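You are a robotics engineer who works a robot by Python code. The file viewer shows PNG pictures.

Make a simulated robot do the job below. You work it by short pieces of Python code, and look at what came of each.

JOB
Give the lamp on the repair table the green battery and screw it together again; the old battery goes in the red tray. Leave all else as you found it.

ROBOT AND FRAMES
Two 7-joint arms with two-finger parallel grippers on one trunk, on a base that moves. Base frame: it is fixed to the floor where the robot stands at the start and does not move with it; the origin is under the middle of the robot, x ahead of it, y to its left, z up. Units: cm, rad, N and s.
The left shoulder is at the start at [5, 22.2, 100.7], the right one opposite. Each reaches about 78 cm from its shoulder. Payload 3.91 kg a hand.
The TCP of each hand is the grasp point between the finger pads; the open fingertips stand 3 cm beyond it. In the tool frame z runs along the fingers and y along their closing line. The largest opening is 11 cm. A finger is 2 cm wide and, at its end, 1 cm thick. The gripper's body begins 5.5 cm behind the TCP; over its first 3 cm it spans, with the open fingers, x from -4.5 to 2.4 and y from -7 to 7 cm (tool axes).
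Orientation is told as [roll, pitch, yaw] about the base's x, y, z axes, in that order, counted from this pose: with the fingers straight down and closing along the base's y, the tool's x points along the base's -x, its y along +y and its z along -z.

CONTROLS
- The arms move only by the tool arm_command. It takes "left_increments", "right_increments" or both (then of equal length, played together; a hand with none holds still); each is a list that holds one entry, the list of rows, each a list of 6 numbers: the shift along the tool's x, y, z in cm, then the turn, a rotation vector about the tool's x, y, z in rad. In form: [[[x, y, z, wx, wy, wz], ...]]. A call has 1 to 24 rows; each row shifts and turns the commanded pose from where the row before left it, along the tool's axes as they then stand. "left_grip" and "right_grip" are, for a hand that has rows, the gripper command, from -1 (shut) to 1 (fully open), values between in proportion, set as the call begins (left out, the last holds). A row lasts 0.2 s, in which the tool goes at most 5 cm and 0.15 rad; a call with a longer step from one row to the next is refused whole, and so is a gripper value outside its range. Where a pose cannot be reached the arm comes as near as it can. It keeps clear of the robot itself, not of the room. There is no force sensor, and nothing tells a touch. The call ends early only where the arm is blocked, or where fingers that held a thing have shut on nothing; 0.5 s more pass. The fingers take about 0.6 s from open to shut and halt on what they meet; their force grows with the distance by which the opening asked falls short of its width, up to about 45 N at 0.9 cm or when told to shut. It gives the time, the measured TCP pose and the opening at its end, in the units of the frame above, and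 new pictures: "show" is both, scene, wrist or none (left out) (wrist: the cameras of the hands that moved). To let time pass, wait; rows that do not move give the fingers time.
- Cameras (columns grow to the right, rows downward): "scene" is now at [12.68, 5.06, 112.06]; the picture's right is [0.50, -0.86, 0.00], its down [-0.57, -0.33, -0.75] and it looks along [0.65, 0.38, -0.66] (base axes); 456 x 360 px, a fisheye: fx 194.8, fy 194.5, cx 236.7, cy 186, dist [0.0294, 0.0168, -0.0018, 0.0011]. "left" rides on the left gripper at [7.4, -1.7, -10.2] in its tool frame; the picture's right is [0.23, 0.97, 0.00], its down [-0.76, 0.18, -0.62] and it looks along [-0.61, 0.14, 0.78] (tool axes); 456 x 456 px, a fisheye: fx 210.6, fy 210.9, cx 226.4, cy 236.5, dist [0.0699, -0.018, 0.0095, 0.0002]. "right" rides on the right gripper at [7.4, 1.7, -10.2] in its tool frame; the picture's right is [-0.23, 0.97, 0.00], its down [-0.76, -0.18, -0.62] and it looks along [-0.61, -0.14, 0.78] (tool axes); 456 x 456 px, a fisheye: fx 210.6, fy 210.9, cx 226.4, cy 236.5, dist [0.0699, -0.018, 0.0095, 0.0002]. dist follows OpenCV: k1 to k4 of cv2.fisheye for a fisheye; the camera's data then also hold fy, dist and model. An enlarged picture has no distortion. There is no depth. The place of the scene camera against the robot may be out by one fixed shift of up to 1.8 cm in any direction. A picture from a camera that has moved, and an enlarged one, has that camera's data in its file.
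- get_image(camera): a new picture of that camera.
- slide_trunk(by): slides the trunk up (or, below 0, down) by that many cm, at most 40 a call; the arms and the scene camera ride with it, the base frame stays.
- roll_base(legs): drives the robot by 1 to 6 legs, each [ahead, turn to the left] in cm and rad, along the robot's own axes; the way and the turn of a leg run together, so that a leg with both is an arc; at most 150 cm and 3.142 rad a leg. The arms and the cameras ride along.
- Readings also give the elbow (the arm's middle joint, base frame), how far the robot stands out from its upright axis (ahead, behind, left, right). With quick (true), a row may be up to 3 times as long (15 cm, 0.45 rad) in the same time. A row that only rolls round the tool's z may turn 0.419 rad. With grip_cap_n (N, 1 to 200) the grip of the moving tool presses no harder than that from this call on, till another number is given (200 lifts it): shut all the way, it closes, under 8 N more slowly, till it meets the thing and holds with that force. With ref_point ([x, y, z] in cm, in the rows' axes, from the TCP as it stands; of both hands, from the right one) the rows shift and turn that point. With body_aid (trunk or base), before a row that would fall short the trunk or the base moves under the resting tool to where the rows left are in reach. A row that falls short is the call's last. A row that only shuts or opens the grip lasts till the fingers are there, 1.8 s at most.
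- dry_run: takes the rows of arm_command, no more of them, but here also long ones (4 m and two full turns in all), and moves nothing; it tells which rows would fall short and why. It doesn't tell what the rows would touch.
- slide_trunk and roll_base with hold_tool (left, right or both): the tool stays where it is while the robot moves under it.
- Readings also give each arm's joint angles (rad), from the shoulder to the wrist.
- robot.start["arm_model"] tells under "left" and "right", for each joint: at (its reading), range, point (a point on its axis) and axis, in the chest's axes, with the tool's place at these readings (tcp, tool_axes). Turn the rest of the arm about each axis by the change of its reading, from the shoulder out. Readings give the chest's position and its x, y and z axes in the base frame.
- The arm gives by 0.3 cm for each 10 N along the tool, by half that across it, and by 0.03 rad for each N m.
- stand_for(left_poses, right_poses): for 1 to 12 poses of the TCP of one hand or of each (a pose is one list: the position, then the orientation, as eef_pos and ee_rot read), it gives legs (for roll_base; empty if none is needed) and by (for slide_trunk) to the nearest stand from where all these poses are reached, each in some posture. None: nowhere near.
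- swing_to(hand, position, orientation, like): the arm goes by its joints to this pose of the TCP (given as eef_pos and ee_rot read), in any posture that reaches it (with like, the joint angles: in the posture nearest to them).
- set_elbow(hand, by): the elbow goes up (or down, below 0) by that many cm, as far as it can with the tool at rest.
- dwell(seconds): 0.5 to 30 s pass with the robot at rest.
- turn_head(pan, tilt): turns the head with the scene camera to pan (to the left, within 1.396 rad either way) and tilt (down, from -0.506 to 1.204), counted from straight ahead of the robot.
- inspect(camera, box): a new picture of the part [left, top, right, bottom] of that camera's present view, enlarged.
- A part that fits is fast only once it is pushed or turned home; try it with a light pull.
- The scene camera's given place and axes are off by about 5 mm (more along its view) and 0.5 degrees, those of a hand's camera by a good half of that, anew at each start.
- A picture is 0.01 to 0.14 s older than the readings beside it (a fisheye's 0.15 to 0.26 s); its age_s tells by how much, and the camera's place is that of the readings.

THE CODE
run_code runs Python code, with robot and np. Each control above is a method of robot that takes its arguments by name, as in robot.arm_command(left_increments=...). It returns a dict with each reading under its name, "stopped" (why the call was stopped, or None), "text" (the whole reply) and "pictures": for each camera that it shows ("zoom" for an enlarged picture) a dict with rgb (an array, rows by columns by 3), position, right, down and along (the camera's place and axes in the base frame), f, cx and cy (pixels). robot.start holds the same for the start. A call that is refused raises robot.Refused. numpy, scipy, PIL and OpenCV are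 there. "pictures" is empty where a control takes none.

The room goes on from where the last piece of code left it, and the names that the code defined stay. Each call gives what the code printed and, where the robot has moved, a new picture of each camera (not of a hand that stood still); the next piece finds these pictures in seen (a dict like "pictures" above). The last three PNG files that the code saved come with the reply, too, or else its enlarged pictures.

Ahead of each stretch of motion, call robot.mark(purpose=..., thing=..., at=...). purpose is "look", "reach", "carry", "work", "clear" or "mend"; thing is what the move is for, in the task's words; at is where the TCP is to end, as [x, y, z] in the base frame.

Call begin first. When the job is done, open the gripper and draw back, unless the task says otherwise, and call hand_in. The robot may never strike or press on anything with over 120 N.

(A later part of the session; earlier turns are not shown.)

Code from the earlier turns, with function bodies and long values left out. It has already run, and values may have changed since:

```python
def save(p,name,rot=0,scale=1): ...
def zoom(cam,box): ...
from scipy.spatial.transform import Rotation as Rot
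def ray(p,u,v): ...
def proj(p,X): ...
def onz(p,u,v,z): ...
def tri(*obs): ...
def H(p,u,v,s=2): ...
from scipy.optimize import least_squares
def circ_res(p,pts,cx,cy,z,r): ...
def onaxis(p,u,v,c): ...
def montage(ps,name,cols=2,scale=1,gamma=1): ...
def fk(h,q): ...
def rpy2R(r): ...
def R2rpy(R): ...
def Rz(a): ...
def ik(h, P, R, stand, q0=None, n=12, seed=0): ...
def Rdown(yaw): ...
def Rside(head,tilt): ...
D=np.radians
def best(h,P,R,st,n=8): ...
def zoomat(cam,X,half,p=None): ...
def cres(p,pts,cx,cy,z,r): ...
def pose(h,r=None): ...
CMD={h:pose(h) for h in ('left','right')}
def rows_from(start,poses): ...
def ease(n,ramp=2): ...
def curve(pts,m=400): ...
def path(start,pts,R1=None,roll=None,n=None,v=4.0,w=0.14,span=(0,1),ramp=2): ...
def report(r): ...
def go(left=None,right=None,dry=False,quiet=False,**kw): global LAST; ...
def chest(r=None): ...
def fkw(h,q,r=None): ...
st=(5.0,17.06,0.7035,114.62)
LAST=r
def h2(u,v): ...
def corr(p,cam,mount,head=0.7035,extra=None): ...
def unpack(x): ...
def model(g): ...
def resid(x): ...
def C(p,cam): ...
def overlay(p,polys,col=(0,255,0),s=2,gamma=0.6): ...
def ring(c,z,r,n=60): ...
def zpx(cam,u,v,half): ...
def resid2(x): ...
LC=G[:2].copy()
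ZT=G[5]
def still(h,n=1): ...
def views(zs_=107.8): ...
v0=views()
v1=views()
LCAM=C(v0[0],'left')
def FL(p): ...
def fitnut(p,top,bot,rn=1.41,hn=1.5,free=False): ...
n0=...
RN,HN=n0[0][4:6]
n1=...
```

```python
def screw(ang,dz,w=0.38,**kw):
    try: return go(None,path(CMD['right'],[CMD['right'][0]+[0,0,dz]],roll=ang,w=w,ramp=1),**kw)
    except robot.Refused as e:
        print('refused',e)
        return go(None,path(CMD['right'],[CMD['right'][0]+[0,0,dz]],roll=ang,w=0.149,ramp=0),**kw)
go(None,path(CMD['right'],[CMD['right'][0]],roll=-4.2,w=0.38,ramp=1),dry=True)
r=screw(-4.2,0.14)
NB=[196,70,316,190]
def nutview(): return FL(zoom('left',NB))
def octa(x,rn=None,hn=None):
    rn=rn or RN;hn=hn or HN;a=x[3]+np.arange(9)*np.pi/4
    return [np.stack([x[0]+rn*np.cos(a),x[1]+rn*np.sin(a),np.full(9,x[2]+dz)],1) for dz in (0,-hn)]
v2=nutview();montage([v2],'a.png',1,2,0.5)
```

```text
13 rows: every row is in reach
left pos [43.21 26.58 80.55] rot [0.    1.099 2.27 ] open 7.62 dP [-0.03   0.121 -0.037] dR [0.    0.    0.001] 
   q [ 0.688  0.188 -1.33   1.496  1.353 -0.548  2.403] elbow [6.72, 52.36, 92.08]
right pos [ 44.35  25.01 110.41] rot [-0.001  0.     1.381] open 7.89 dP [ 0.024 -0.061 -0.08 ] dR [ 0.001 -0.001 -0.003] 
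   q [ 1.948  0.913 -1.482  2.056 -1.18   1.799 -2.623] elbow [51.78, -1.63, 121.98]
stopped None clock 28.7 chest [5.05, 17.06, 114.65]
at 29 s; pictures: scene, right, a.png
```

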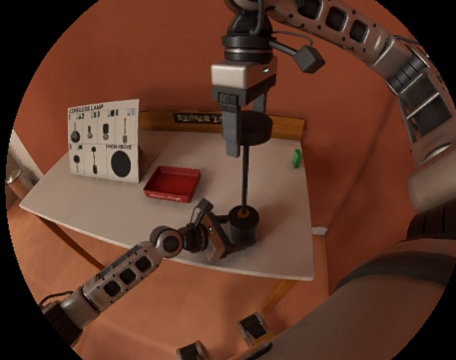

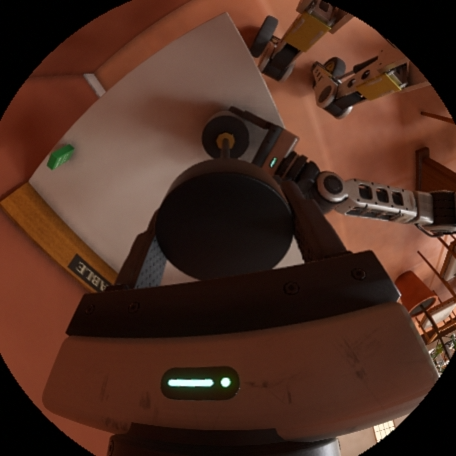

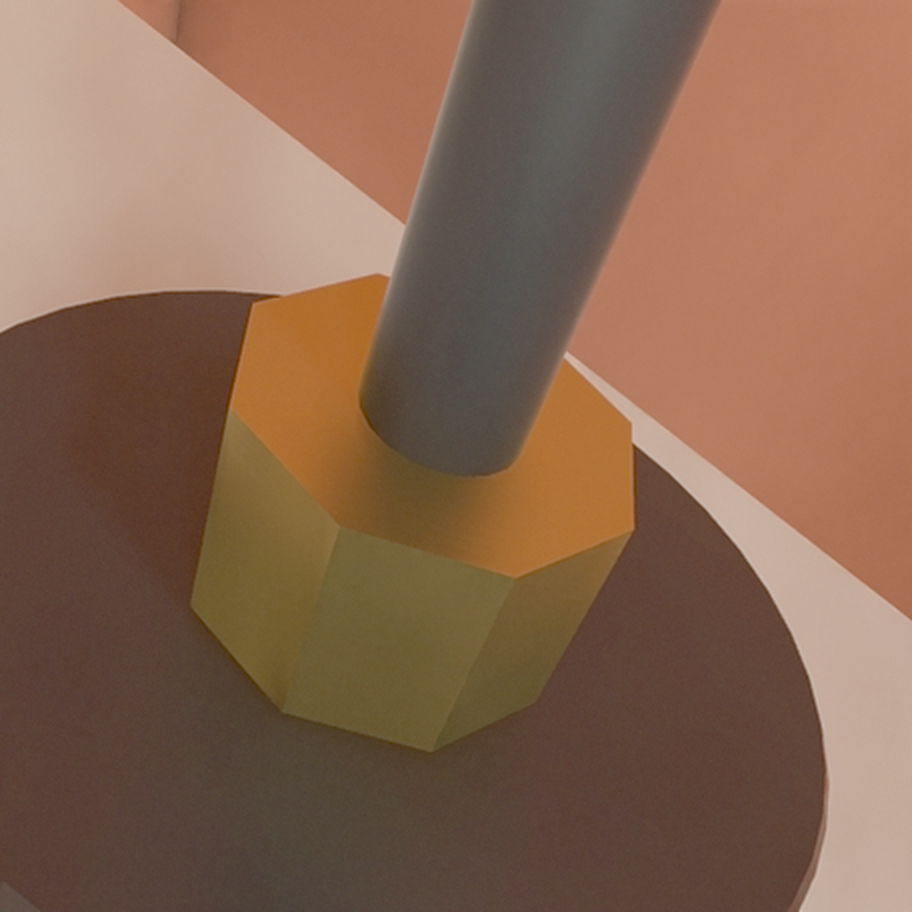

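```python
n2=fitnut(FL(v2),{0:(379,273),1:(253,302),2:(230,409),3:(340,527),4:(514,577),5:(634,529),6:(631,424)},{2:(190,605),3:(283,712),4:(431,751),5:(537,704)},RN,HN);print(n2,'expected angle',(-0.334+5.38)%(np.pi/4)-np.pi/4)
from scipy.ndimage import map_coordinates,gaussian_filter
def autonut(p,x0,it=4,win=(10,6,3,3)):
    im=gaussian_filter(np.sqrt(np.asarray(p['rgb'],float)),(0.8,0.8,0));x=np.array(x0[:4],float);cam=np.array(p['position'])
    def segs(x):
        T,B=octa(x);return [(T[k],T[k+1]) for k in range(8)]+[(B[k],B[k+1]) for k in range(8)]+[(T[k],B[k]) for k in range(8)]
    for w in win:
        T,B=octa(x);vis=[((cam-(T[k]+T[k+1])/2)[:2]@((T[k]+T[k+1])/2-x[:3])[:2])>0 for k in range(8)]
        use=[k for k in range(8)]+[8+k for k in range(8) if vis[k]]+[16+k for k in range(8) if vis[k]!=vis[k-1]]
        obs=[];S=segs(x)
        for k in use:
            A,Bq=S[k];uv=proj(p,np.array([A,Bq]));d=uv[1]-uv[0];d/=np.linalg.norm(d);n=np.array([-d[1],d[0]])
            for t in np.linspace(.2,.8,5):
                X=A+t*(Bq-A);e=(x[:2]-cam[:2]);e/=np.linalg.norm(e);rel=X[:2]-x[:2]
                if rel@e>0 and abs(rel[0]*e[1]-rel[1]*e[0])<0.85: continue
                c_=proj(p,X)[0];ss=np.arange(-w,w+.01,.25);pts=c_+ss[:,None]*n
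                prof=np.stack([map_coordinates(im[...,j],[pts[:,1],pts[:,0]],order=1,mode='nearest') for j in range(3)],1)
                g=gaussian_filter(np.linalg.norm(np.gradient(prof,axis=0),axis=1),2);obs.append((k,pts[np.argmax(g)]))
        def f(x):
            S=segs(x);r=[]
            for k,q in obs:
                uv=proj(p,np.array(S[k]));d=uv[1]-uv[0];d/=np.linalg.norm(d);r.append((q-uv[0])@np.array([-d[1],d[0]]))
            return r
        s=least_squares(f,x,loss='soft_l1',f_scale=0.5);x=s.x
    return x,float(np.median(np.abs(s.fun)))
for v,n in ((v0[0],n0),(v1[0],n1),(v2,n2)): print(autonut(FL(v),n[0]))
```

```text
(array([44.366, 24.989, 87.598, -0.516]), np.float64(1.0999826019715393)) expected angle -0.4517871437821377
(array([44.377, 24.977, 87.492, -0.327]), 0.445731191249323)
(array([44.38 , 24.975, 87.512,  0.066]), 0.49592776475577416)
(array([44.38 , 24.974, 87.594, -0.513]), 0.5120589952468332)
at 29 s; pictures: none, as the robot has not moved
```

```python
NUT=[(0,autonut(FL(v0[0]),n0[0])[0]),(5.38,autonut(FL(v2),n2[0])[0])]
ZG0=110.3 # TCP height at the grip with the nut home
def stroke(back,fwd,dz,zgrip):
    P=CMD['right'][0].copy();P[2]=zgrip
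    go(None,still('right')+path(CMD['right'],[P],roll=back,w=0.41,ramp=1),right_grip=0.8,quiet=True)
    return go(None,still('right')+path(CMD['right'],[P+[0,0,dz]],roll=fwd,w=0.36,ramp=1),right_grip=-1)
def measure(dang,dz):
    a,x=NUT[-1];v=nutview();best_=None
    for ez in (0,0.1,0.2,-0.1):
        for ea in (0,-0.15,0.15,0.35):
            s=autonut(v,x+[0,0,dz+ez,dang+ea])
            if best_ is None or s[1]<best_[1]: best_=s
    NUT.append((a+dang,best_[0]));print('turned',a+dang,'nut',best_,'rise',best_[0][2]-NUT[0][1][2],'lag',(x[3]+dang-best_[0][3]+np.pi/8)%(np.pi/4)-np.pi/8)
    save(overlay(v,octa(best_[0]),gamma=0.5),'a.png');return v
r=stroke(5.55,-5.7,0.3,ZG0+0.10)
v3=measure(5.7,0.11)
```

```text
left pos [43.21 26.58 80.56] rot [-0.001  1.097  2.266] open 7.62 dP [-0.03   0.121 -0.027] dR [ 0.002  0.001 -0.002] 
   q [ 0.689  0.19  -1.33   1.499  1.349 -0.55   2.41 ] elbow [6.72, 52.36, 92.08]
right pos [ 44.48  25.03 110.45] rot [-0.003 -0.006  1.537] open 7.82 dP [ 0.154 -0.041 -0.25 ] dR [ 0.007 -0.003  0.003] 
   q [ 1.923  0.913 -1.447  2.054 -1.185  1.815 -2.772] elbow [51.83, -1.73, 121.72]
stopped None clock 37.4 chest [5.01, 16.97, 114.42]
turned 11.08 nut (array([44.382, 24.973, 87.709,  5.243]), 0.5462058607912348) rise 0.2169149753823092 lag -0.055361926285979024
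at 37 s; pictures: scene, right, a.png
```

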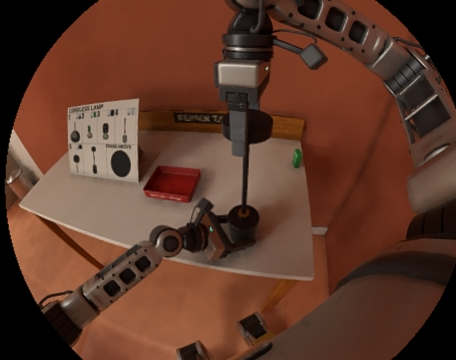

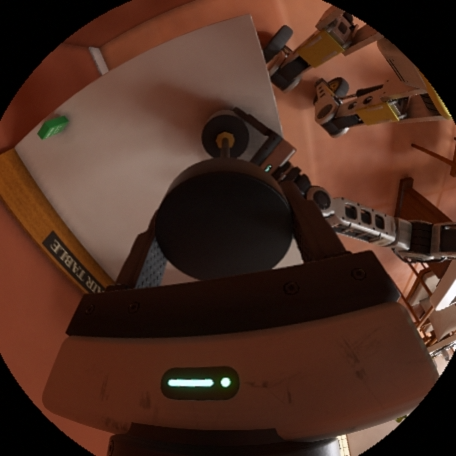

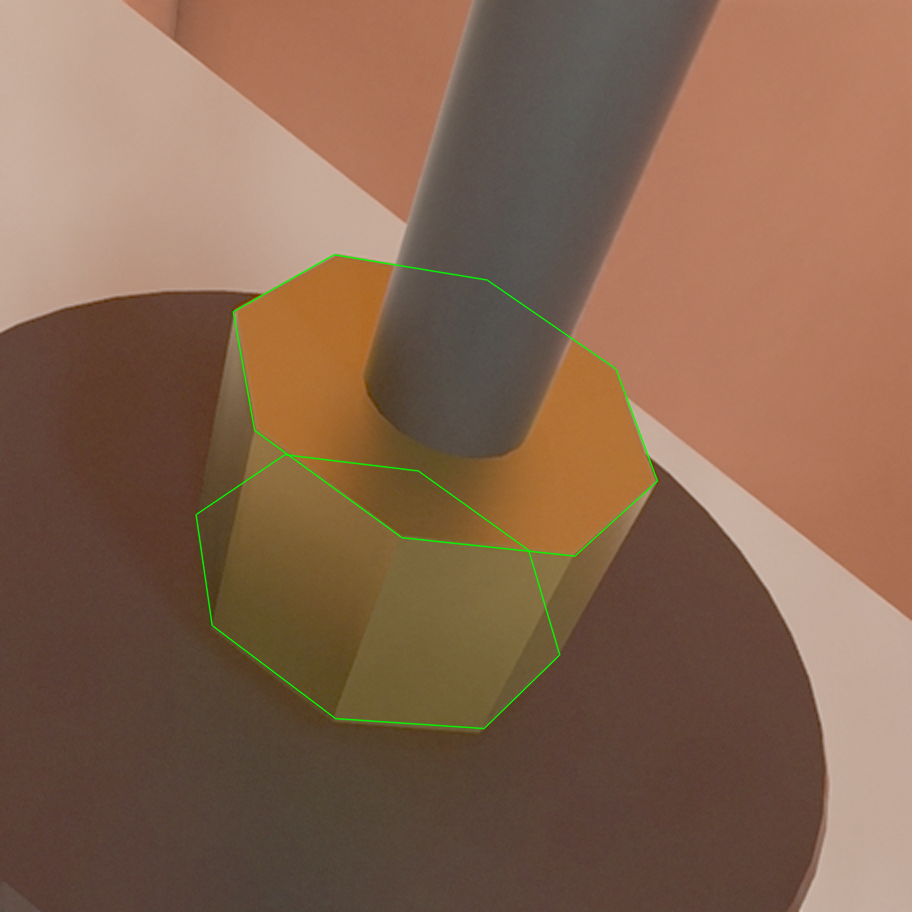

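```python
for i in range(3):
    rise=NUT[-1][1][2]-NUT[0][1][2]
    r=stroke(5.7,-5.7,0.3,ZG0+rise)
    v=measure(5.7,0.113)
    d=NUT[-1][1][2]-NUT[-2][1][2]
    if r['stopped'] or not 0.09<d<0.14: break
```

```text
left pos [43.2  26.56 80.56] rot [-0.004  1.1    2.264] open 7.62 dP [-0.04   0.101 -0.027] dR [ 0.001 -0.002 -0.001] 
   q [ 0.686  0.188 -1.33   1.496  1.354 -0.546  2.4  ] elbow [6.72, 52.36, 92.08]
right pos [ 44.29  25.1  110.63] rot [-0.006 -0.003  1.536] open 7.9 dP [-0.036  0.029 -0.187] dR [ 0.004 -0.006  0.002] 
   q [ 1.934  0.911 -1.456  2.056 -1.183  1.813 -2.768] elbow [51.63, -1.91, 121.85]
stopped None clock 45.6 chest [4.99, 16.99, 114.74]
turned 16.78 nut (array([44.384, 24.963, 87.817, 10.946]), 0.4298571700263687) rise 0.3253312801639794 lag -0.002997195904226757
left pos [43.2  26.57 80.55] rot [0.004 1.097 2.272] open 7.62 dP [-0.04   0.111 -0.037] dR [ 0.001  0.003 -0.   ] 
   q [ 0.688  0.188 -1.33   1.494  1.356 -0.548  2.402] elbow [7.24, 52.26, 92.3]
right pos [ 44.33  25.09 110.98] rot [-0.002 -0.002  1.535] open 7.9 dP [0.004 0.019 0.055] dR [ 0.003 -0.002  0.001] 
   q [ 1.939  0.908 -1.452  2.046 -1.175  1.82  -2.77 ] elbow [51.71, -1.49, 122.05]
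stopped None clock 53.9 chest [4.97, 16.98, 114.72]
turned 22.48 nut (array([44.348, 24.95 , 88.035, 16.662]), 0.5530652320729331) rise 0.5433720660549994 lag -0.01662260534956772
at 54 s; pictures: scene, right, a.png
```

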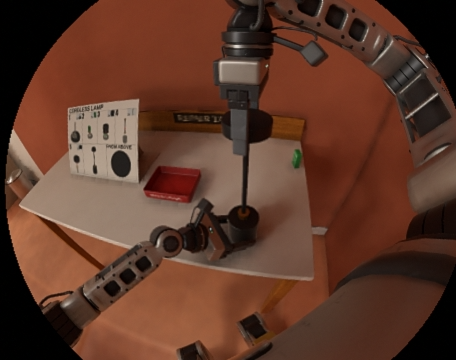

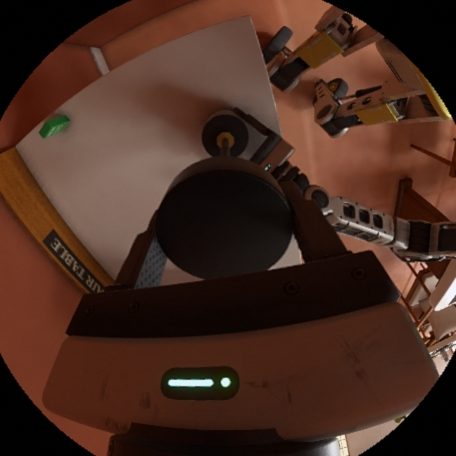

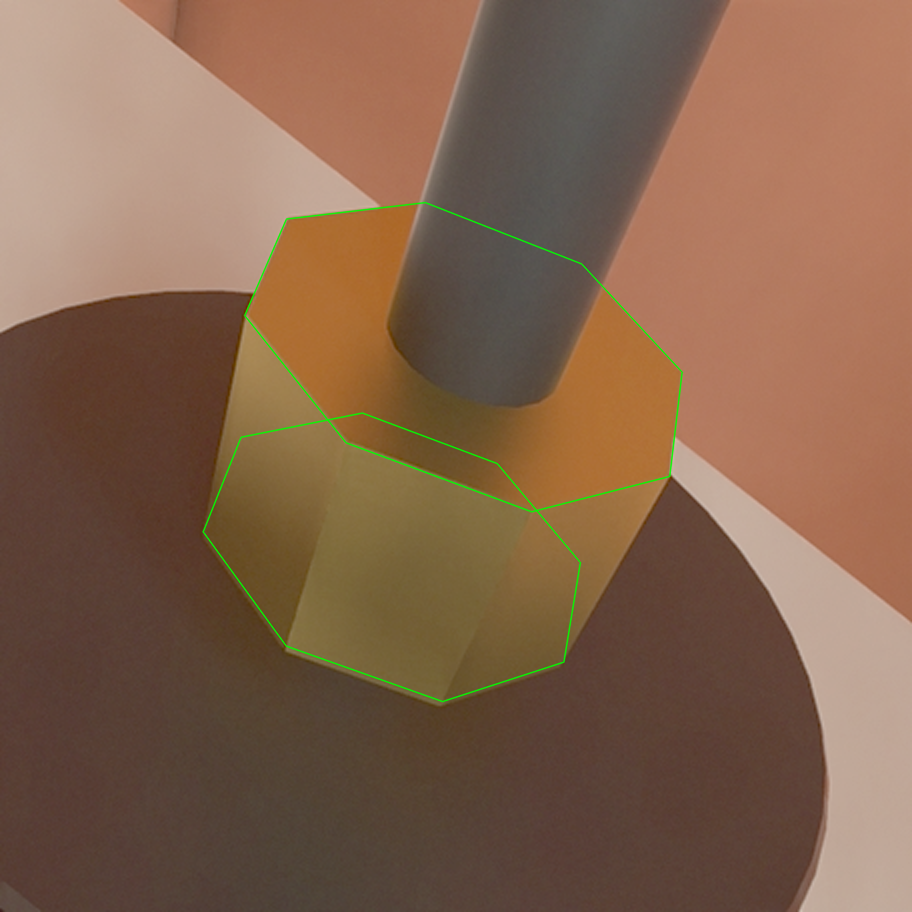

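```python
STEM_REF=dict(cmd=(CMD['right'][0].copy(),CMD['right'][1].copy()),nut=NUT[-1][1].copy(),rv=zpx('right',226,140,30),rv2=zpx('right',228,200,95),sv=zoomat('scene',[*LC,87],20),q=np.array(LAST['right_joint angles']),meas=pose('right'))
montage([STEM_REF['rv'],STEM_REF['rv2'],STEM_REF['sv']],'a.png',3,1,0.6)
P0,Rs0=STEM_REF['cmd']
SH=D(80);uS=np.array([np.cos(SH),np.sin(SH),0]);axS=np.cross([0,0,-1],uS);TILT=D(90-6.8)
yaw0=R2rpy(Rs0)[2]
# roll so that camera is up and a flat of the nut is down
vert=(STEM_REF['nut'][3]-(yaw0+np.pi))%(np.pi/4);print('vertex from tool x',vert)
ROLL=yaw0-(SH-np.pi)+(vert-np.pi/8);print(ROLL)
PS=np.array([64,12.2,ZT+4.17])
def sm(t): t=np.clip(t,0,1);return t*t*(3-2*t)
def stem_path(Pa,Ra,Pend,n=27):
    Cv=curve([Pa,Pa+[0,0,5],[58,18,116],[64,12.2,100],Pend]);s=np.r_[0,np.cumsum(np.linalg.norm(np.diff(Cv,axis=0),axis=1))];L=s[-1]
    out=[];e=ease(n,1)
    for i in range(n):
        t=(i+1)/n;a=0.25*t+0.75*sm(t)
        P=np.array([np.interp(a*L,s,Cv[:,j]) for j in range(3)])
        tl=np.clip((e[i]-0.25)/0.75,0,1)
        ro=np.interp(e[i],[0,0.25,1],[0,0.283,1])
        out.append((P,Rot.from_rotvec(axS*TILT*tl).as_matrix()@Ra@Rz(ROLL*ro)))
    return out
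sp=stem_path(P0,Rs0,PS+[0,0,3.5],n=25)
rw=np.array(rows_from(CMD['right'],sp));print(np.linalg.norm(rw[:,:3],axis=1).max(),np.linalg.norm(rw[:,3:],axis=1).max())
for P,R in sp[::2]: print(np.round(P,1),'nut',np.round(P+24.2*R[:,2],1),'wrist',np.round(P-19*R[:,2]))
print(sp[-1][1])
go(None,sp[::2]+[(PS,sp[-1][1])],dry=True)
for s in sorted(ik('right',PS,sp[-1][1],st,n=12),key=lambda s:-s[3]):
    if s[0]<0.05: print(np.round(s[1],2),np.round(s[2]),round(s[3],2))
```

```text
vertex from tool x 0.20584183062422756
3.0924725454629045
2.6567362031889568 0.14723004428241068
[ 44.4  25.1 111.6] nut [44.4 25.  87.4] wrist [ 44.  25. 131.]
[ 45.   24.7 113.6] nut [45.  24.7 89.4] wrist [ 45.  25. 133.]
[ 47.5  23.5 115.4] nut [47.5 23.4 91.2] wrist [ 47.  23. 134.]
[ 51.1  21.6 116. ] nut [51.3 22.5 91.8] wrist [ 51.  21. 135.]
[ 55.2  19.3 115.2] nut [56.  24.1 91.4] wrist [ 54.  16. 134.]
[ 58.7  17.  112.3] nut [60.2 25.5 89.7] wrist [ 58.  10. 130.]
[ 61.   15.1 108. ] nut [63.1 27.  87. ] wrist [ 59.   6. 124.]
[ 62.4  13.7 103.1] nut [65.1 28.8 84.4] wrist [ 60.   2. 118.]
[63.3 12.9 98.3] nut [66.4 30.7 82.2] wrist [ 61.  -1. 111.]
[63.7 12.5 93.9] nut [67.3 32.6 80.9] wrist [ 61.  -3. 104.]
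[63.9 12.3 90.1] nut [67.8 34.2 80.7] wrist [61. -5. 98.]
[64.  12.2 87.3] nut [68.1 35.4 81.6] wrist [61. -6. 92.]
[64.  12.2 85.7] nut [68.2 35.9 82.8] wrist [61. -6. 88.]
[[-0.163  0.972  0.173]
 [ 0.148 -0.149  0.978]
 [ 0.976  0.184 -0.12 ]]
14 rows: every row is in reach
[-0.18  0.64  0.35  1.3  -0.94  1.13 -1.9 ] [ 33. -12.  91.] 0.88
[-0.11  0.51  0.51  1.3  -1.17  1.26 -1.82] [32. -9. 89.] 0.74
[-0.17  0.61  0.39  1.3   2.15 -1.16  1.26] [ 33. -12.  91.] 0.71
[-0.22  1.08 -0.23  1.3  -0.09  0.9  -2.37] [ 39. -17. 100.] 0.64
[-0.03  0.41  0.64  1.3  -1.34  1.38 -1.78] [32. -6. 88.] 0.63
[-0.21  1.11 -0.28  1.3  -0.03  0.9  -2.4 ] [ 40. -17. 101.] 0.6
[ 0.22  0.18  1.03  1.3  -1.79  1.72 -1.78] [33.  3. 87.] 0.28
[ 0.77  1.34 -1.74  1.3   0.74  1.04 -2.85] [ 46. -15. 108.] 0.15
at 54 s; pictures: scene, a.png
```

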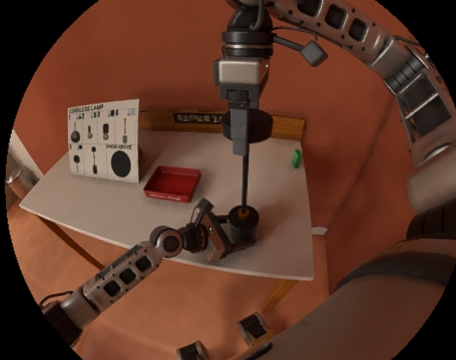

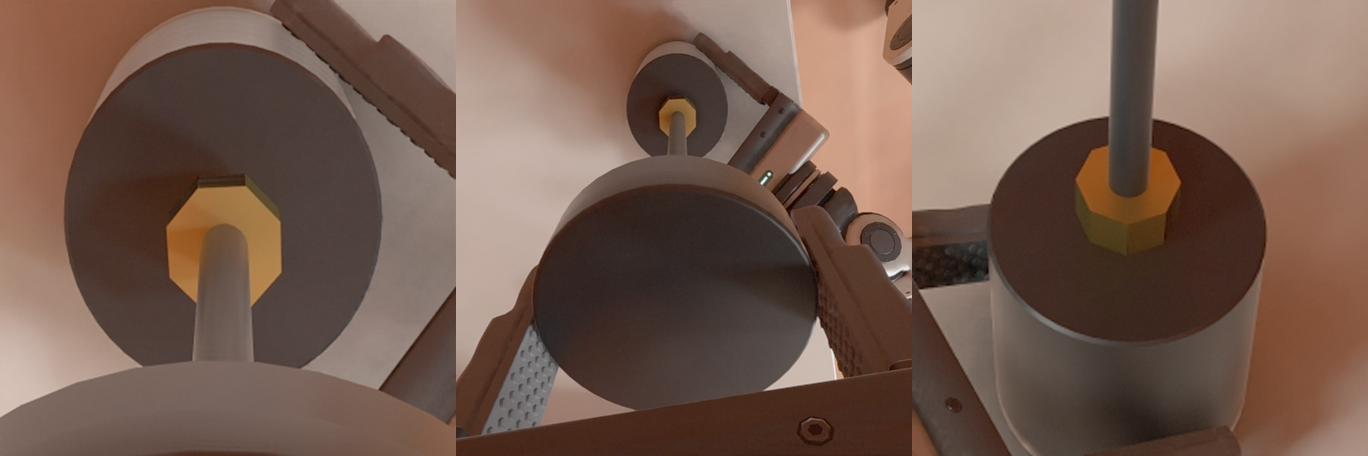

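```python
robot.mark(purpose='carry',thing='lamp stem with head',at=[float(x) for x in PS])
r=go(None,path(CMD['right'],[P0+[0,0,2.2]],n=3))
STEM_UP=dict(cmd=CMD['right'],rv=zpx('right',226,140,30),sv=zoomat('scene',[*LC,87],20),lv=FL(zoom('left',[180,30,340,190])))
montage([STEM_UP['rv'],STEM_UP['sv'],STEM_UP['lv']],'a.png',3,1,0.6)
```

```text
left pos [43.2  26.57 80.55] rot [0.004 1.097 2.272] open 7.62 dP [-0.04   0.111 -0.037] dR [ 0.001  0.003 -0.   ] 
   q [ 0.688  0.188 -1.33   1.494  1.356 -0.548  2.402] elbow [7.24, 52.26, 92.3]
right pos [ 44.33  25.06 113.19] rot [ 0.    -0.002  1.535] open 7.9 dP [ 0.004 -0.011  0.065] dR [ 0.003 -0.     0.001] 
   q [ 1.974  0.887 -1.422  2.    -1.133  1.868 -2.772] elbow [51.69, -1.39, 122.68]
stopped None clock 55.0 chest [4.97, 16.98, 114.71]
at 55 s; pictures: scene, right, a.png
```

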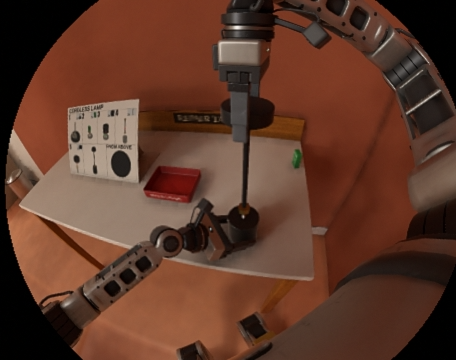

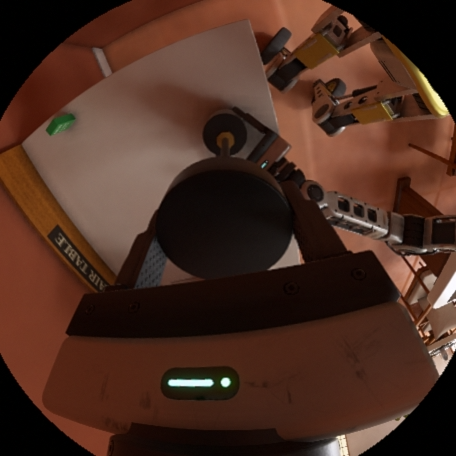

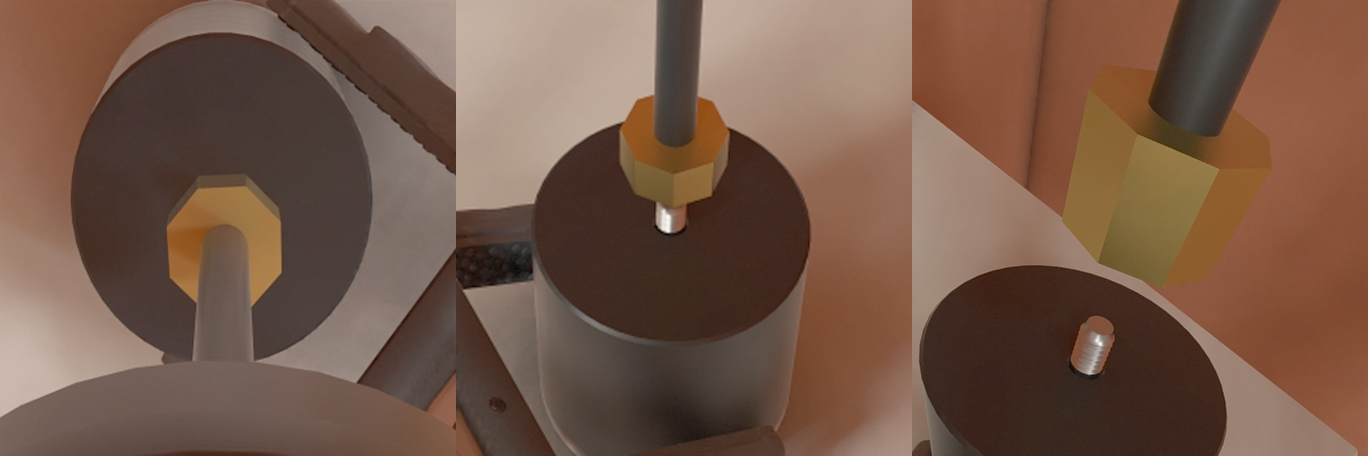

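```python
def stem_path(Pa,Ra,Pend,n=24):
    Cv=curve([Pa,Pa+[3,-1.5,3],[60,17,117],[64,12.2,100],Pend]);s=np.r_[0,np.cumsum(np.linalg.norm(np.diff(Cv,axis=0),axis=1))];L=s[-1]
    out=[];e=ease(n,1)
    for i in range(n):
        t=(i+1)/n;a=0.6*t+0.4*sm(t)
        P=np.array([np.interp(a*L,s,Cv[:,j]) for j in range(3)])
        tl=np.clip((e[i]-0.15)/0.85,0,1)
        ro=np.interp(e[i],[0,0.15,1],[0,0.165,1])
        out.append((P,Rot.from_rotvec(axS*TILT*tl).as_matrix()@Ra@Rz(ROLL*ro)))
    return out
sp=stem_path(*CMD['right'],PS+[0,0,2.5])
rw=np.array(rows_from(CMD['right'],sp));m=np.linalg.norm(rw[:,3:],axis=1).max();zmin=min((P+24.2*R[:,2])[2] for P,R in sp);print(m,zmin)
assert m<0.15 and zmin>82
d=go(None,sp,dry=True)
assert 'every row' in d['text']
RS=sp[-1][1]
r=go(None,sp)
g1=zpx('right',226,140,30);g2=zoomat('left',[65,20,81],90);g3=zoomat('scene',[65,20,81],60)
montage([g1,g2,g3],'a.png',3,1,0.6)
```

```text
0.1515170899913166 81.81020957749651
Traceback (most recent call last):
  File "code35", line 14, in <module>
    assert m<0.15 and zmin>82
           ^^^^^^^^^^^^^^^^^^
AssertionError
at 55 s; pictures: none, as the robot has not moved
```

```python
def stem_path(Pa,Ra,Pend,n=24):
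    Cv=curve([Pa,Pa+[3,-1.5,3],[60,17,117],[64,12.2,100],Pend]);s=np.r_[0,np.cumsum(np.linalg.norm(np.diff(Cv,axis=0),axis=1))];L=s[-1]
    out=[];w=np.ones(n);w[0]=w[-1]=0.7;e=np.cumsum(w)/w.sum()
    for i in range(n):
        t=(i+1)/n;a=0.7*t+0.3*sm(t)
        P=np.array([np.interp(a*L,s,Cv[:,j]) for j in range(3)])
        tl=np.clip((e[i]-0.12)/0.88,0,1)
        ro=np.interp(e[i],[0,0.12,1],[0,0.134,1])
        out.append((P,Rot.from_rotvec(axS*TILT*tl).as_matrix()@Ra@Rz(ROLL*ro)))
    return out
sp=stem_path(*CMD['right'],PS+[0,0,2.5])
rw=np.array(rows_from(CMD['right'],sp));m=np.linalg.norm(rw[:,3:],axis=1).max();zmin=min((P+24.2*R[:,2])[2] for P,R in sp);print(m,zmin)
assert m<0.15 and zmin>81.5
d=go(None,sp,dry=True)
assert 'every row' in d['text']
RS=sp[-1][1]
r=go(None,sp)
g1=zpx('right',226,140,30);g2=zoomat('left',[65,20,81],90);g3=zoomat('scene',[65,20,81],60)
montage([g1,g2,g3],'a.png',3,1,0.6)
```

```text
0.14792700442725282 81.81020957749651
24 rows: every row is in reach
left pos [43.19 26.58 80.55] rot [0.004 1.097 2.272] open 7.62 dP [-0.05   0.121 -0.037] dR [ 0.001  0.003 -0.   ] 
   q [ 0.693  0.19  -1.333  1.497  1.356 -0.546  2.409] elbow [6.93, 52.67, 91.89]
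right pos [63.99 12.23 84.78] rot [ 1.003  1.349 -0.739] open 7.9 dP [-0.01   0.03   0.071] dR [ 0.001 -0.001 -0.008] 
   q [ 1.194  1.381 -2.192  1.393  0.84   1.038 -2.889] elbow [46.75, -14.58, 110.94]
stopped None clock 60.3 chest [5.1, 16.93, 114.66]
at 60 s; pictures: scene, right, a.png
```

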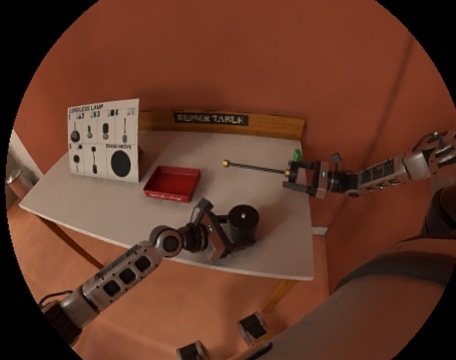

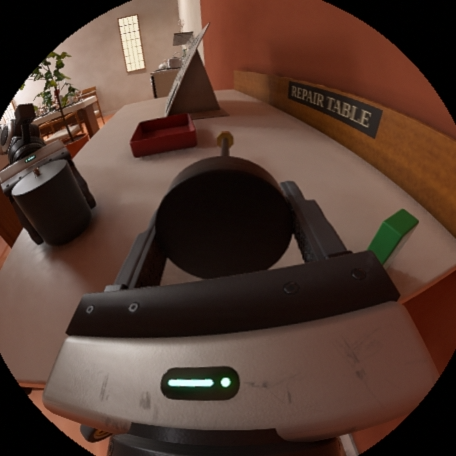

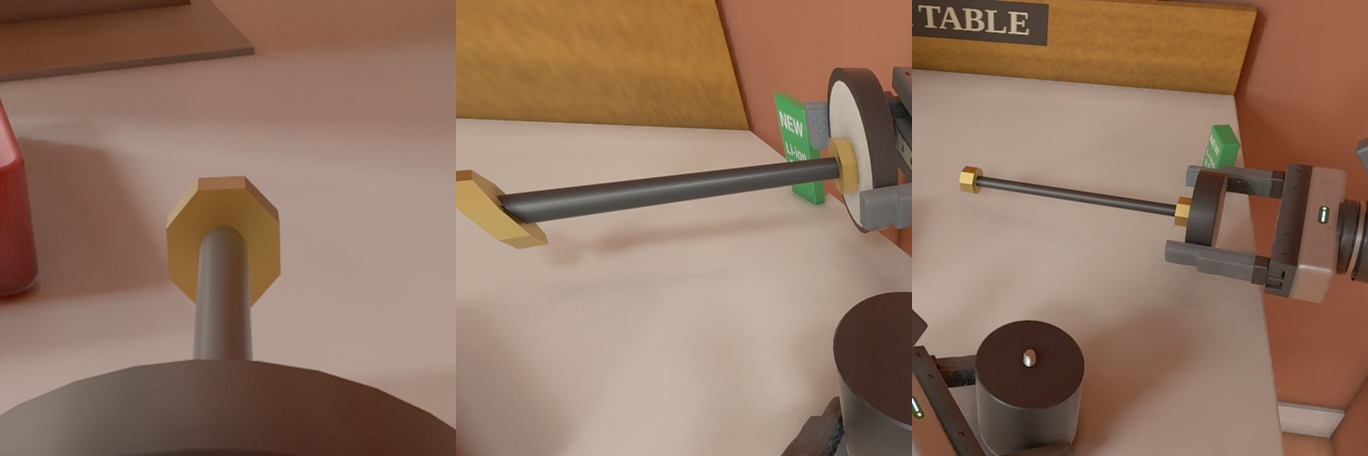

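```python
SBOX=[215,140,325,215]
k0=zoom('scene',[215,150,241,176])
r=go(None,path(CMD['right'],[PS],n=4))
g1b=zpx('right',226,140,30);g2=zoomat('left',PS+3*RS[:,2],38);g3=zoomat('scene',PS,22);g4=zoomat('left',PS+23.5*RS[:,2],22);k1=zoom('scene',[215,150,241,176])
montage([g1b,g2,g3,g4,k0,k1],'a.png',3,1,0.7)
```

```text
left pos [43.19 26.57 80.55] rot [0.004 1.097 2.272] open 7.62 dP [-0.05   0.111 -0.037] dR [ 0.001  0.003 -0.   ] 
   q [ 0.691  0.19  -1.333  1.496  1.358 -0.545  2.403] elbow [6.64, 52.59, 92.11]
right pos [63.92 12.3  82.28] rot [ 0.999  1.349 -0.739] open 7.9 dP [-0.08   0.1    0.071] dR [ 0.001 -0.001 -0.004] 
   q [ 1.026  1.311 -2.079  1.3    0.867  1.084 -2.911] elbow [47.27, -13.34, 108.87]
stopped None clock 61.5 chest [5.08, 16.99, 114.67]
at 62 s; pictures: scene, right, a.png
```

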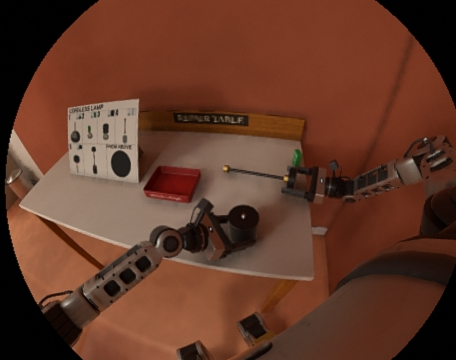

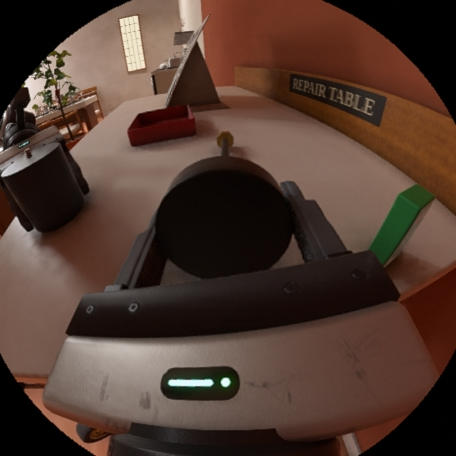

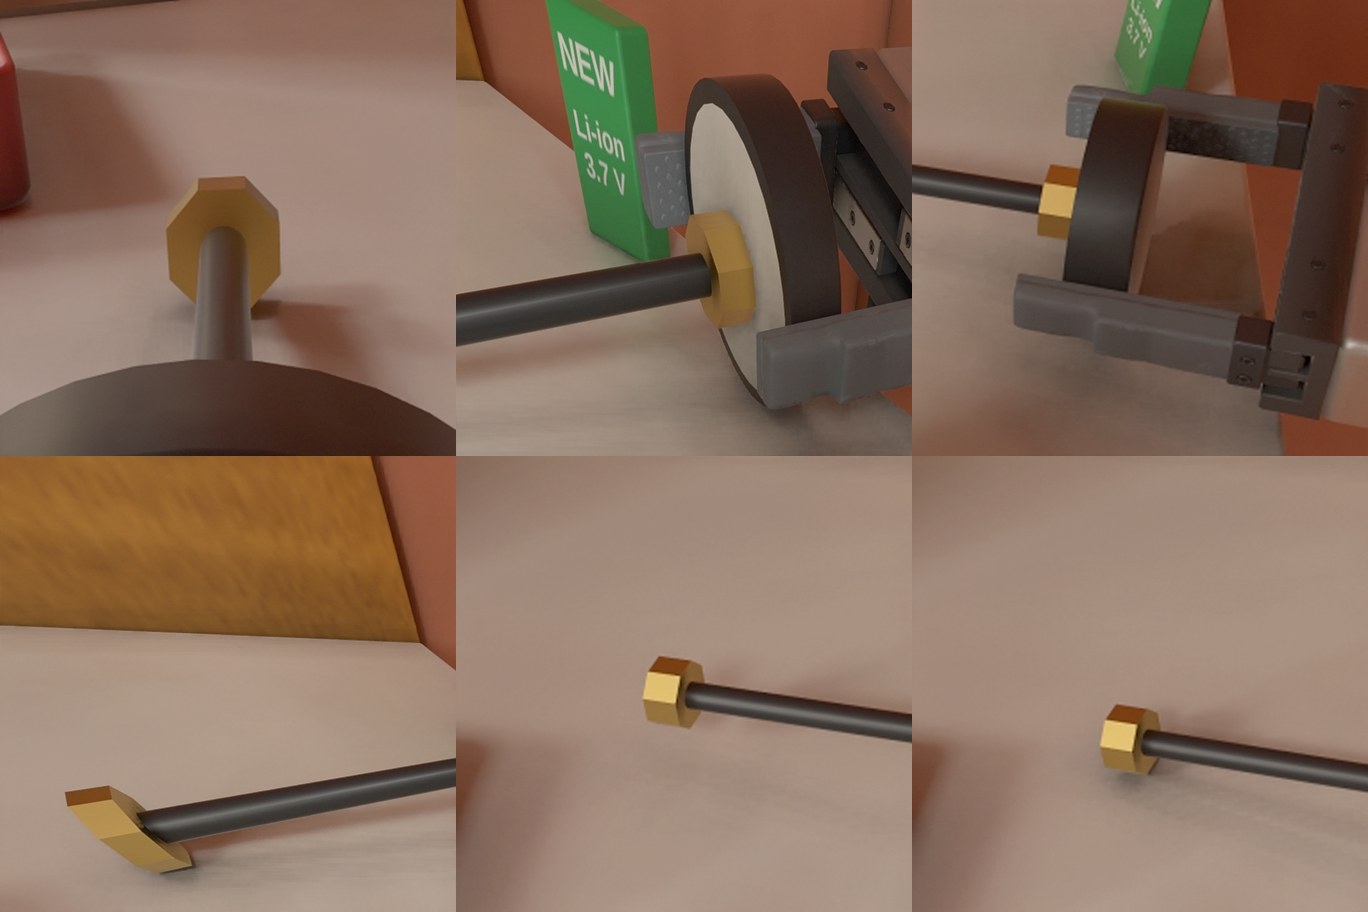

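```python
PS2=PS+[0,0,-0.13]
go(None,path(CMD['right'],[PS2],n=1),quiet=True)
robot.mark(purpose='clear',thing='lamp stem with head',at=[float(x) for x in PS2])
r=go(None,still('right',2),right_grip=1)
g1c=zpx('right',226,140,30);g5=zpx('right',228,200,95);k2=zoom('scene',[215,150,241,176])
import time;time.sleep(1.0)
g6=zpx('right',228,200,95)
montage([g1c,k2,g5,g6],'a.png',2,1,0.7)
```

```text
left pos [43.19 26.57 80.55] rot [0.004 1.097 2.272] open 7.62 dP [-0.05   0.111 -0.037] dR [ 0.001  0.003 -0.   ] 
   q [ 0.691  0.19  -1.333  1.496  1.358 -0.545  2.403] elbow [6.7, 52.52, 92.3]
right pos [64.05 12.27 82.28] rot [ 1.009  1.35  -0.729] open 11.01 dP [0.05  0.07  0.201] dR [ 0.003 -0.001 -0.003] 
   q [ 1.021  1.306 -2.079  1.292  0.871  1.091 -2.913] elbow [47.42, -13.52, 109.11]
stopped None clock 62.9 chest [5.07, 16.99, 114.67]
at 63 s; pictures: scene, right, a.png
```

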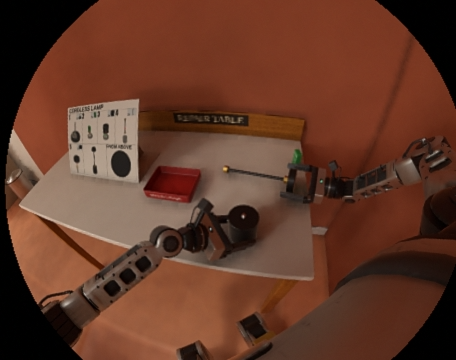

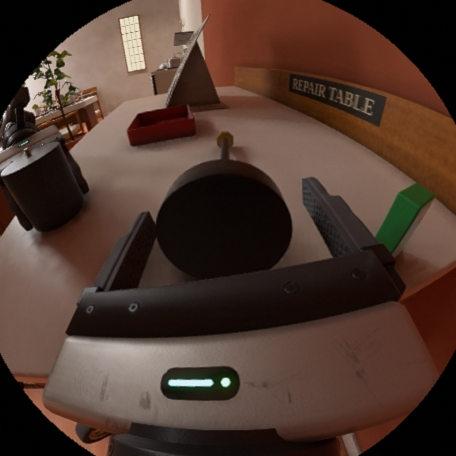

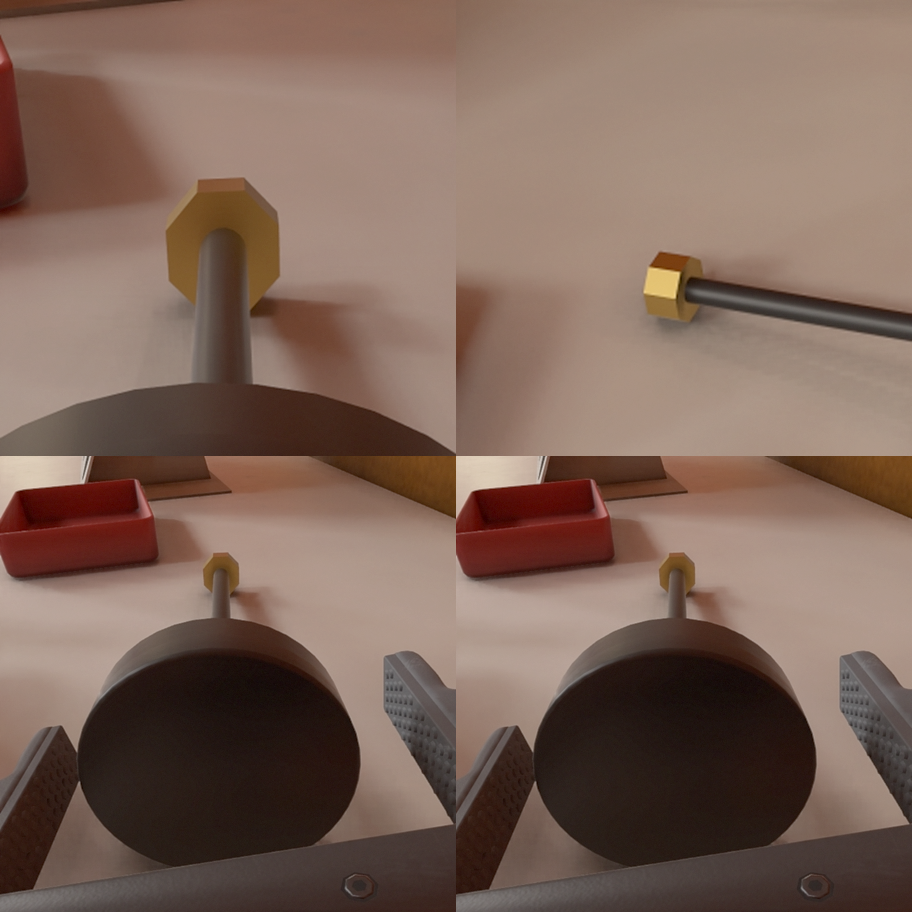

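```python
STEM_LIE=dict(cmd=CMD['right'],rv=g1c,rv2=g6,q=np.array(LAST['right_joint angles']))
AX=np.array([44.36,25.02])
RSH=Rside(D(125),D(50));PSH=np.r_[AX,84.4]-1.5*RSH[:,2]
Pa=CMD['right'][0]
rp=path(CMD['right'],[Pa+[0,-0.5,7],Pa+[-6,2,15],PSH-6*RSH[:,2]+[0,0,3],PSH],RSH,v=3.2,span=(0.15,0.85))
for P,R in rp: print(np.round(P,1),np.round(R[:,2],2))
d=go(None,rp+path(rp[-1],[PSH+[0,0,9.5]],n=2),dry=True)
assert 'every row' in d['text']
robot.mark(purpose='reach',thing='lamp shell',at=[float(x) for x in PSH])
r=go(None,rp)
m1=C(zoomat('right',[*AX,86],90),'right');m2=C(zoomat('scene',[*AX,84],35),'scene')
montage([overlay(m1,[ring(AX,85.97,3.836),ring(AX,85.97,0.45)]),overlay(m2,[ring(AX,85.97,3.836)])],'a.png',2,0.8)
```

```text
[64.  12.1 83.1] [ 0.17  0.98 -0.12]
[63.8 12.1 85.1] [ 0.17  0.98 -0.12]
[63.3 12.1 88.1] [ 0.16  0.98 -0.14]
[62.3 12.4 91. ] [ 0.08  0.97 -0.23]
[60.7 13.1 93.5] [ 0.01  0.95 -0.32]
[58.5 14.2 95.2] [-0.07  0.91 -0.41]
[55.9 15.6 95.8] [-0.14  0.86 -0.49]
[53.3 17.2 95.4] [-0.2   0.8  -0.57]
[50.9 18.7 94.3] [-0.26  0.73 -0.64]
[48.8 20.3 92.7] [-0.31  0.64 -0.7 ]
[47.1 21.7 90.6] [-0.36  0.55 -0.76]
[45.9 23.  88.2] [-0.37  0.53 -0.77]
[45.2 23.8 86.4] [-0.37  0.53 -0.77]
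[44.9 24.2 85.5] [-0.37  0.53 -0.77]
16 rows: every row is in reach
left pos [43.19 26.57 80.55] rot [0.004 1.097 2.272] open 7.62 dP [-0.05   0.111 -0.037] dR [ 0.001  0.003 -0.   ] 
   q [ 0.691  0.19  -1.333  1.496  1.358 -0.545  2.403] elbow [6.7, 52.52, 92.3]
right pos [44.97 24.35 85.62] rot [ 0.001  0.704 -0.957] open 11.01 dP [0.057 0.12  0.071] dR [0.005 0.003 0.002] 
   q [ 1.075  1.3   -1.539  2.037 -1.264  0.764 -1.052] elbow [47.94, -12.77, 109.63]
stopped None clock 66.1 chest [5.07, 17.0, 114.67]
at 66 s; pictures: scene, right, a.png
```

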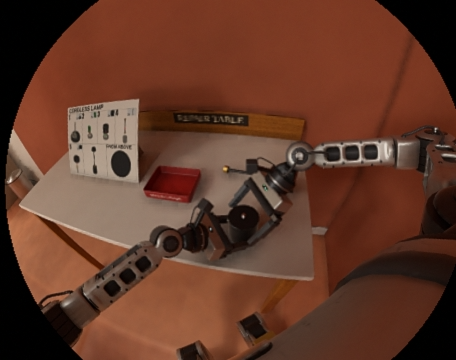

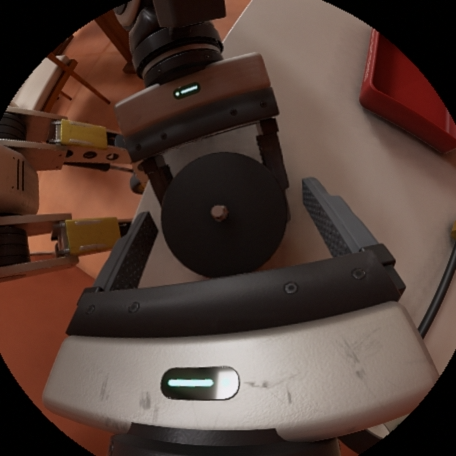

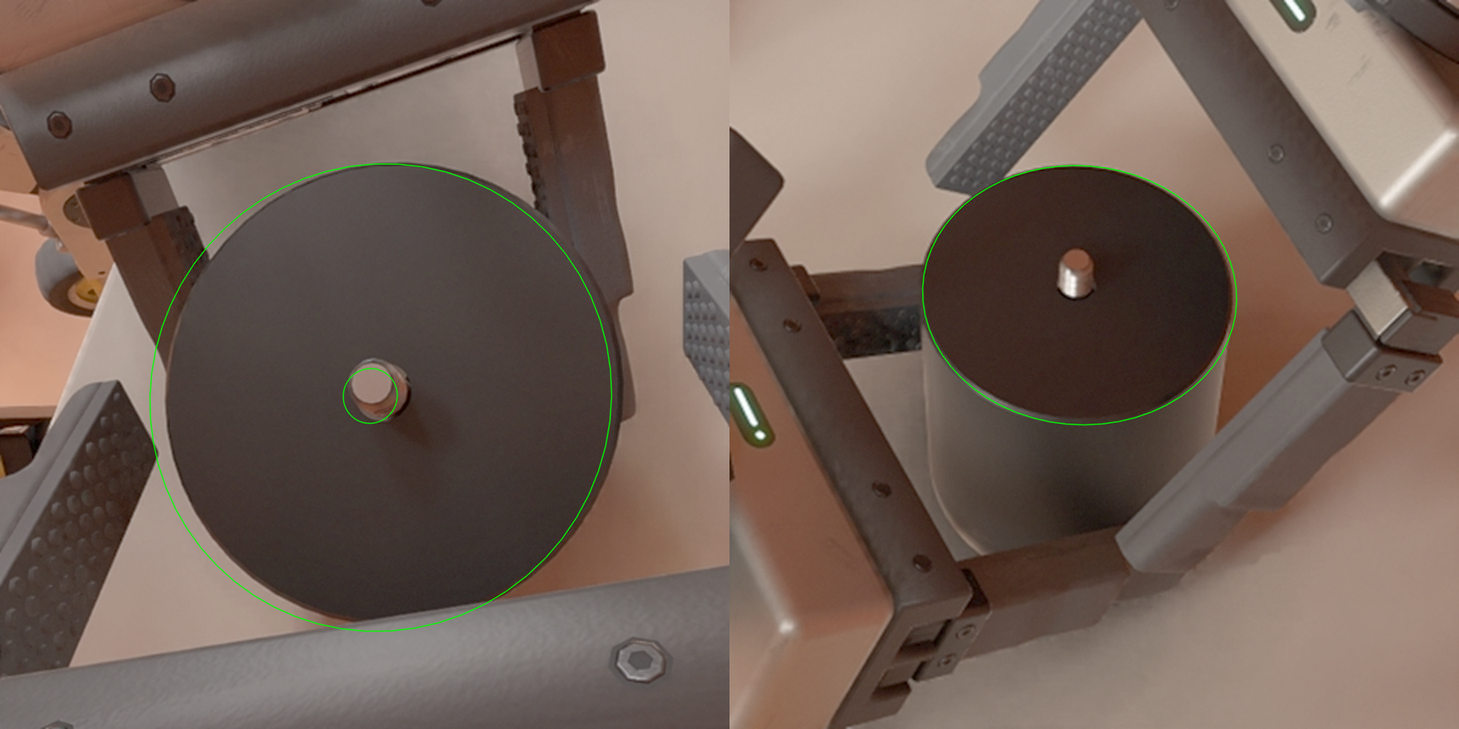

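```python
def camtool(h):
    p=C(robot.get_image(camera=h)['pictures'][h],h);P,R=pose(h)
    return R.T@(p['position']-P),R.T@np.stack([p['right'],p['down'],p['along']],1)
CT={h:camtool(h) for h in ('left','right')};print(CT)
def at_pose(p,h,PR):
    P,R=PR;q=dict(p);q['position']=P+R@CT[h][0];q['right'],q['down'],q['along']=(R@CT[h][1]).T;return q
def RC(p): return at_pose(p,'right',CMD['right'])
def autocirc(p,x0,free=(0,1,3),arc=None,win=(14,6,3),n=72):
    im=gaussian_filter(np.sqrt(np.asarray(p['rgb'],float)),(0.8,0.8,0));x=np.array(x0,float);free=list(free)
    A=np.linspace(*(arc or (0,2*np.pi)),n,endpoint=False)
    for w in win:
        pts=[]
        for a in A:
            e=np.array([np.cos(a),np.sin(a),0]);t=np.array([-e[1],e[0],0]);X=x[:3]+x[3]*e;uv=proj(p,np.array([X,X+0.01*t]));d=uv[1]-uv[0];d/=np.linalg.norm(d);nn=np.array([-d[1],d[0]])
            if not(w<uv[0][0]<im.shape[1]-w and w<uv[0][1]<im.shape[0]-w): continue
            q=uv[0]+np.arange(-w,w+.01,.25)[:,None]*nn
            prof=np.stack([map_coordinates(im[...,j],[q[:,1],q[:,0]],order=1,mode='nearest') for j in range(3)],1)
            pts.append(q[np.argmax(gaussian_filter(np.linalg.norm(np.gradient(prof,axis=0),axis=1),2))])
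        def f(y):
            xx=x.copy();xx[free]=y;return cres(p,pts,*xx)
        s=least_squares(f,x[free],loss='cauchy',f_scale=0.03);x[free]=s.x
    return x,float(np.median(np.abs(s.fun)))
s_=autocirc(RC(m1),[*AX,85.95,3.8],win=(20,8,3));print('right cam',s_,'tool',RSH.T@(s_[0][:3]-PSH))
LB=[135,70,345,280]
m3=FL(zoom('left',LB));print('left cam',autocirc(m3,[*AX,85.95,3.83]))
print('scene',autocirc(m2,[*AX,85.95,3.83]))
montage([overlay(RC(m1),[ring(s_[0],s_[0][2],s_[0][3])]),overlay(m3,[])],'a.png',2,0.8)
```

```text
{'left': (array([  7.624,  -1.152, -10.017]), array([[ 0.227, -0.765, -0.603],
       [ 0.974,  0.18 ,  0.14 ],
       [ 0.002, -0.619,  0.786]])), 'right': (array([ 7.113,  1.882, -9.999]), array([[-0.228, -0.766, -0.601],
       [ 0.974, -0.18 , -0.14 ],
       [-0.001, -0.618,  0.787]]))}
right cam (array([44.5  , 25.045, 85.95 ,  3.763]), 0.003231448345628163) tool [0.95  0.13  0.274]
left cam (array([44.478, 24.842, 85.95 ,  3.854]), 0.010085810068590995)
scene (array([44.437, 25.105, 85.95 ,  3.761]), 0.023115554874637345)
at 66 s; pictures: a.png
```

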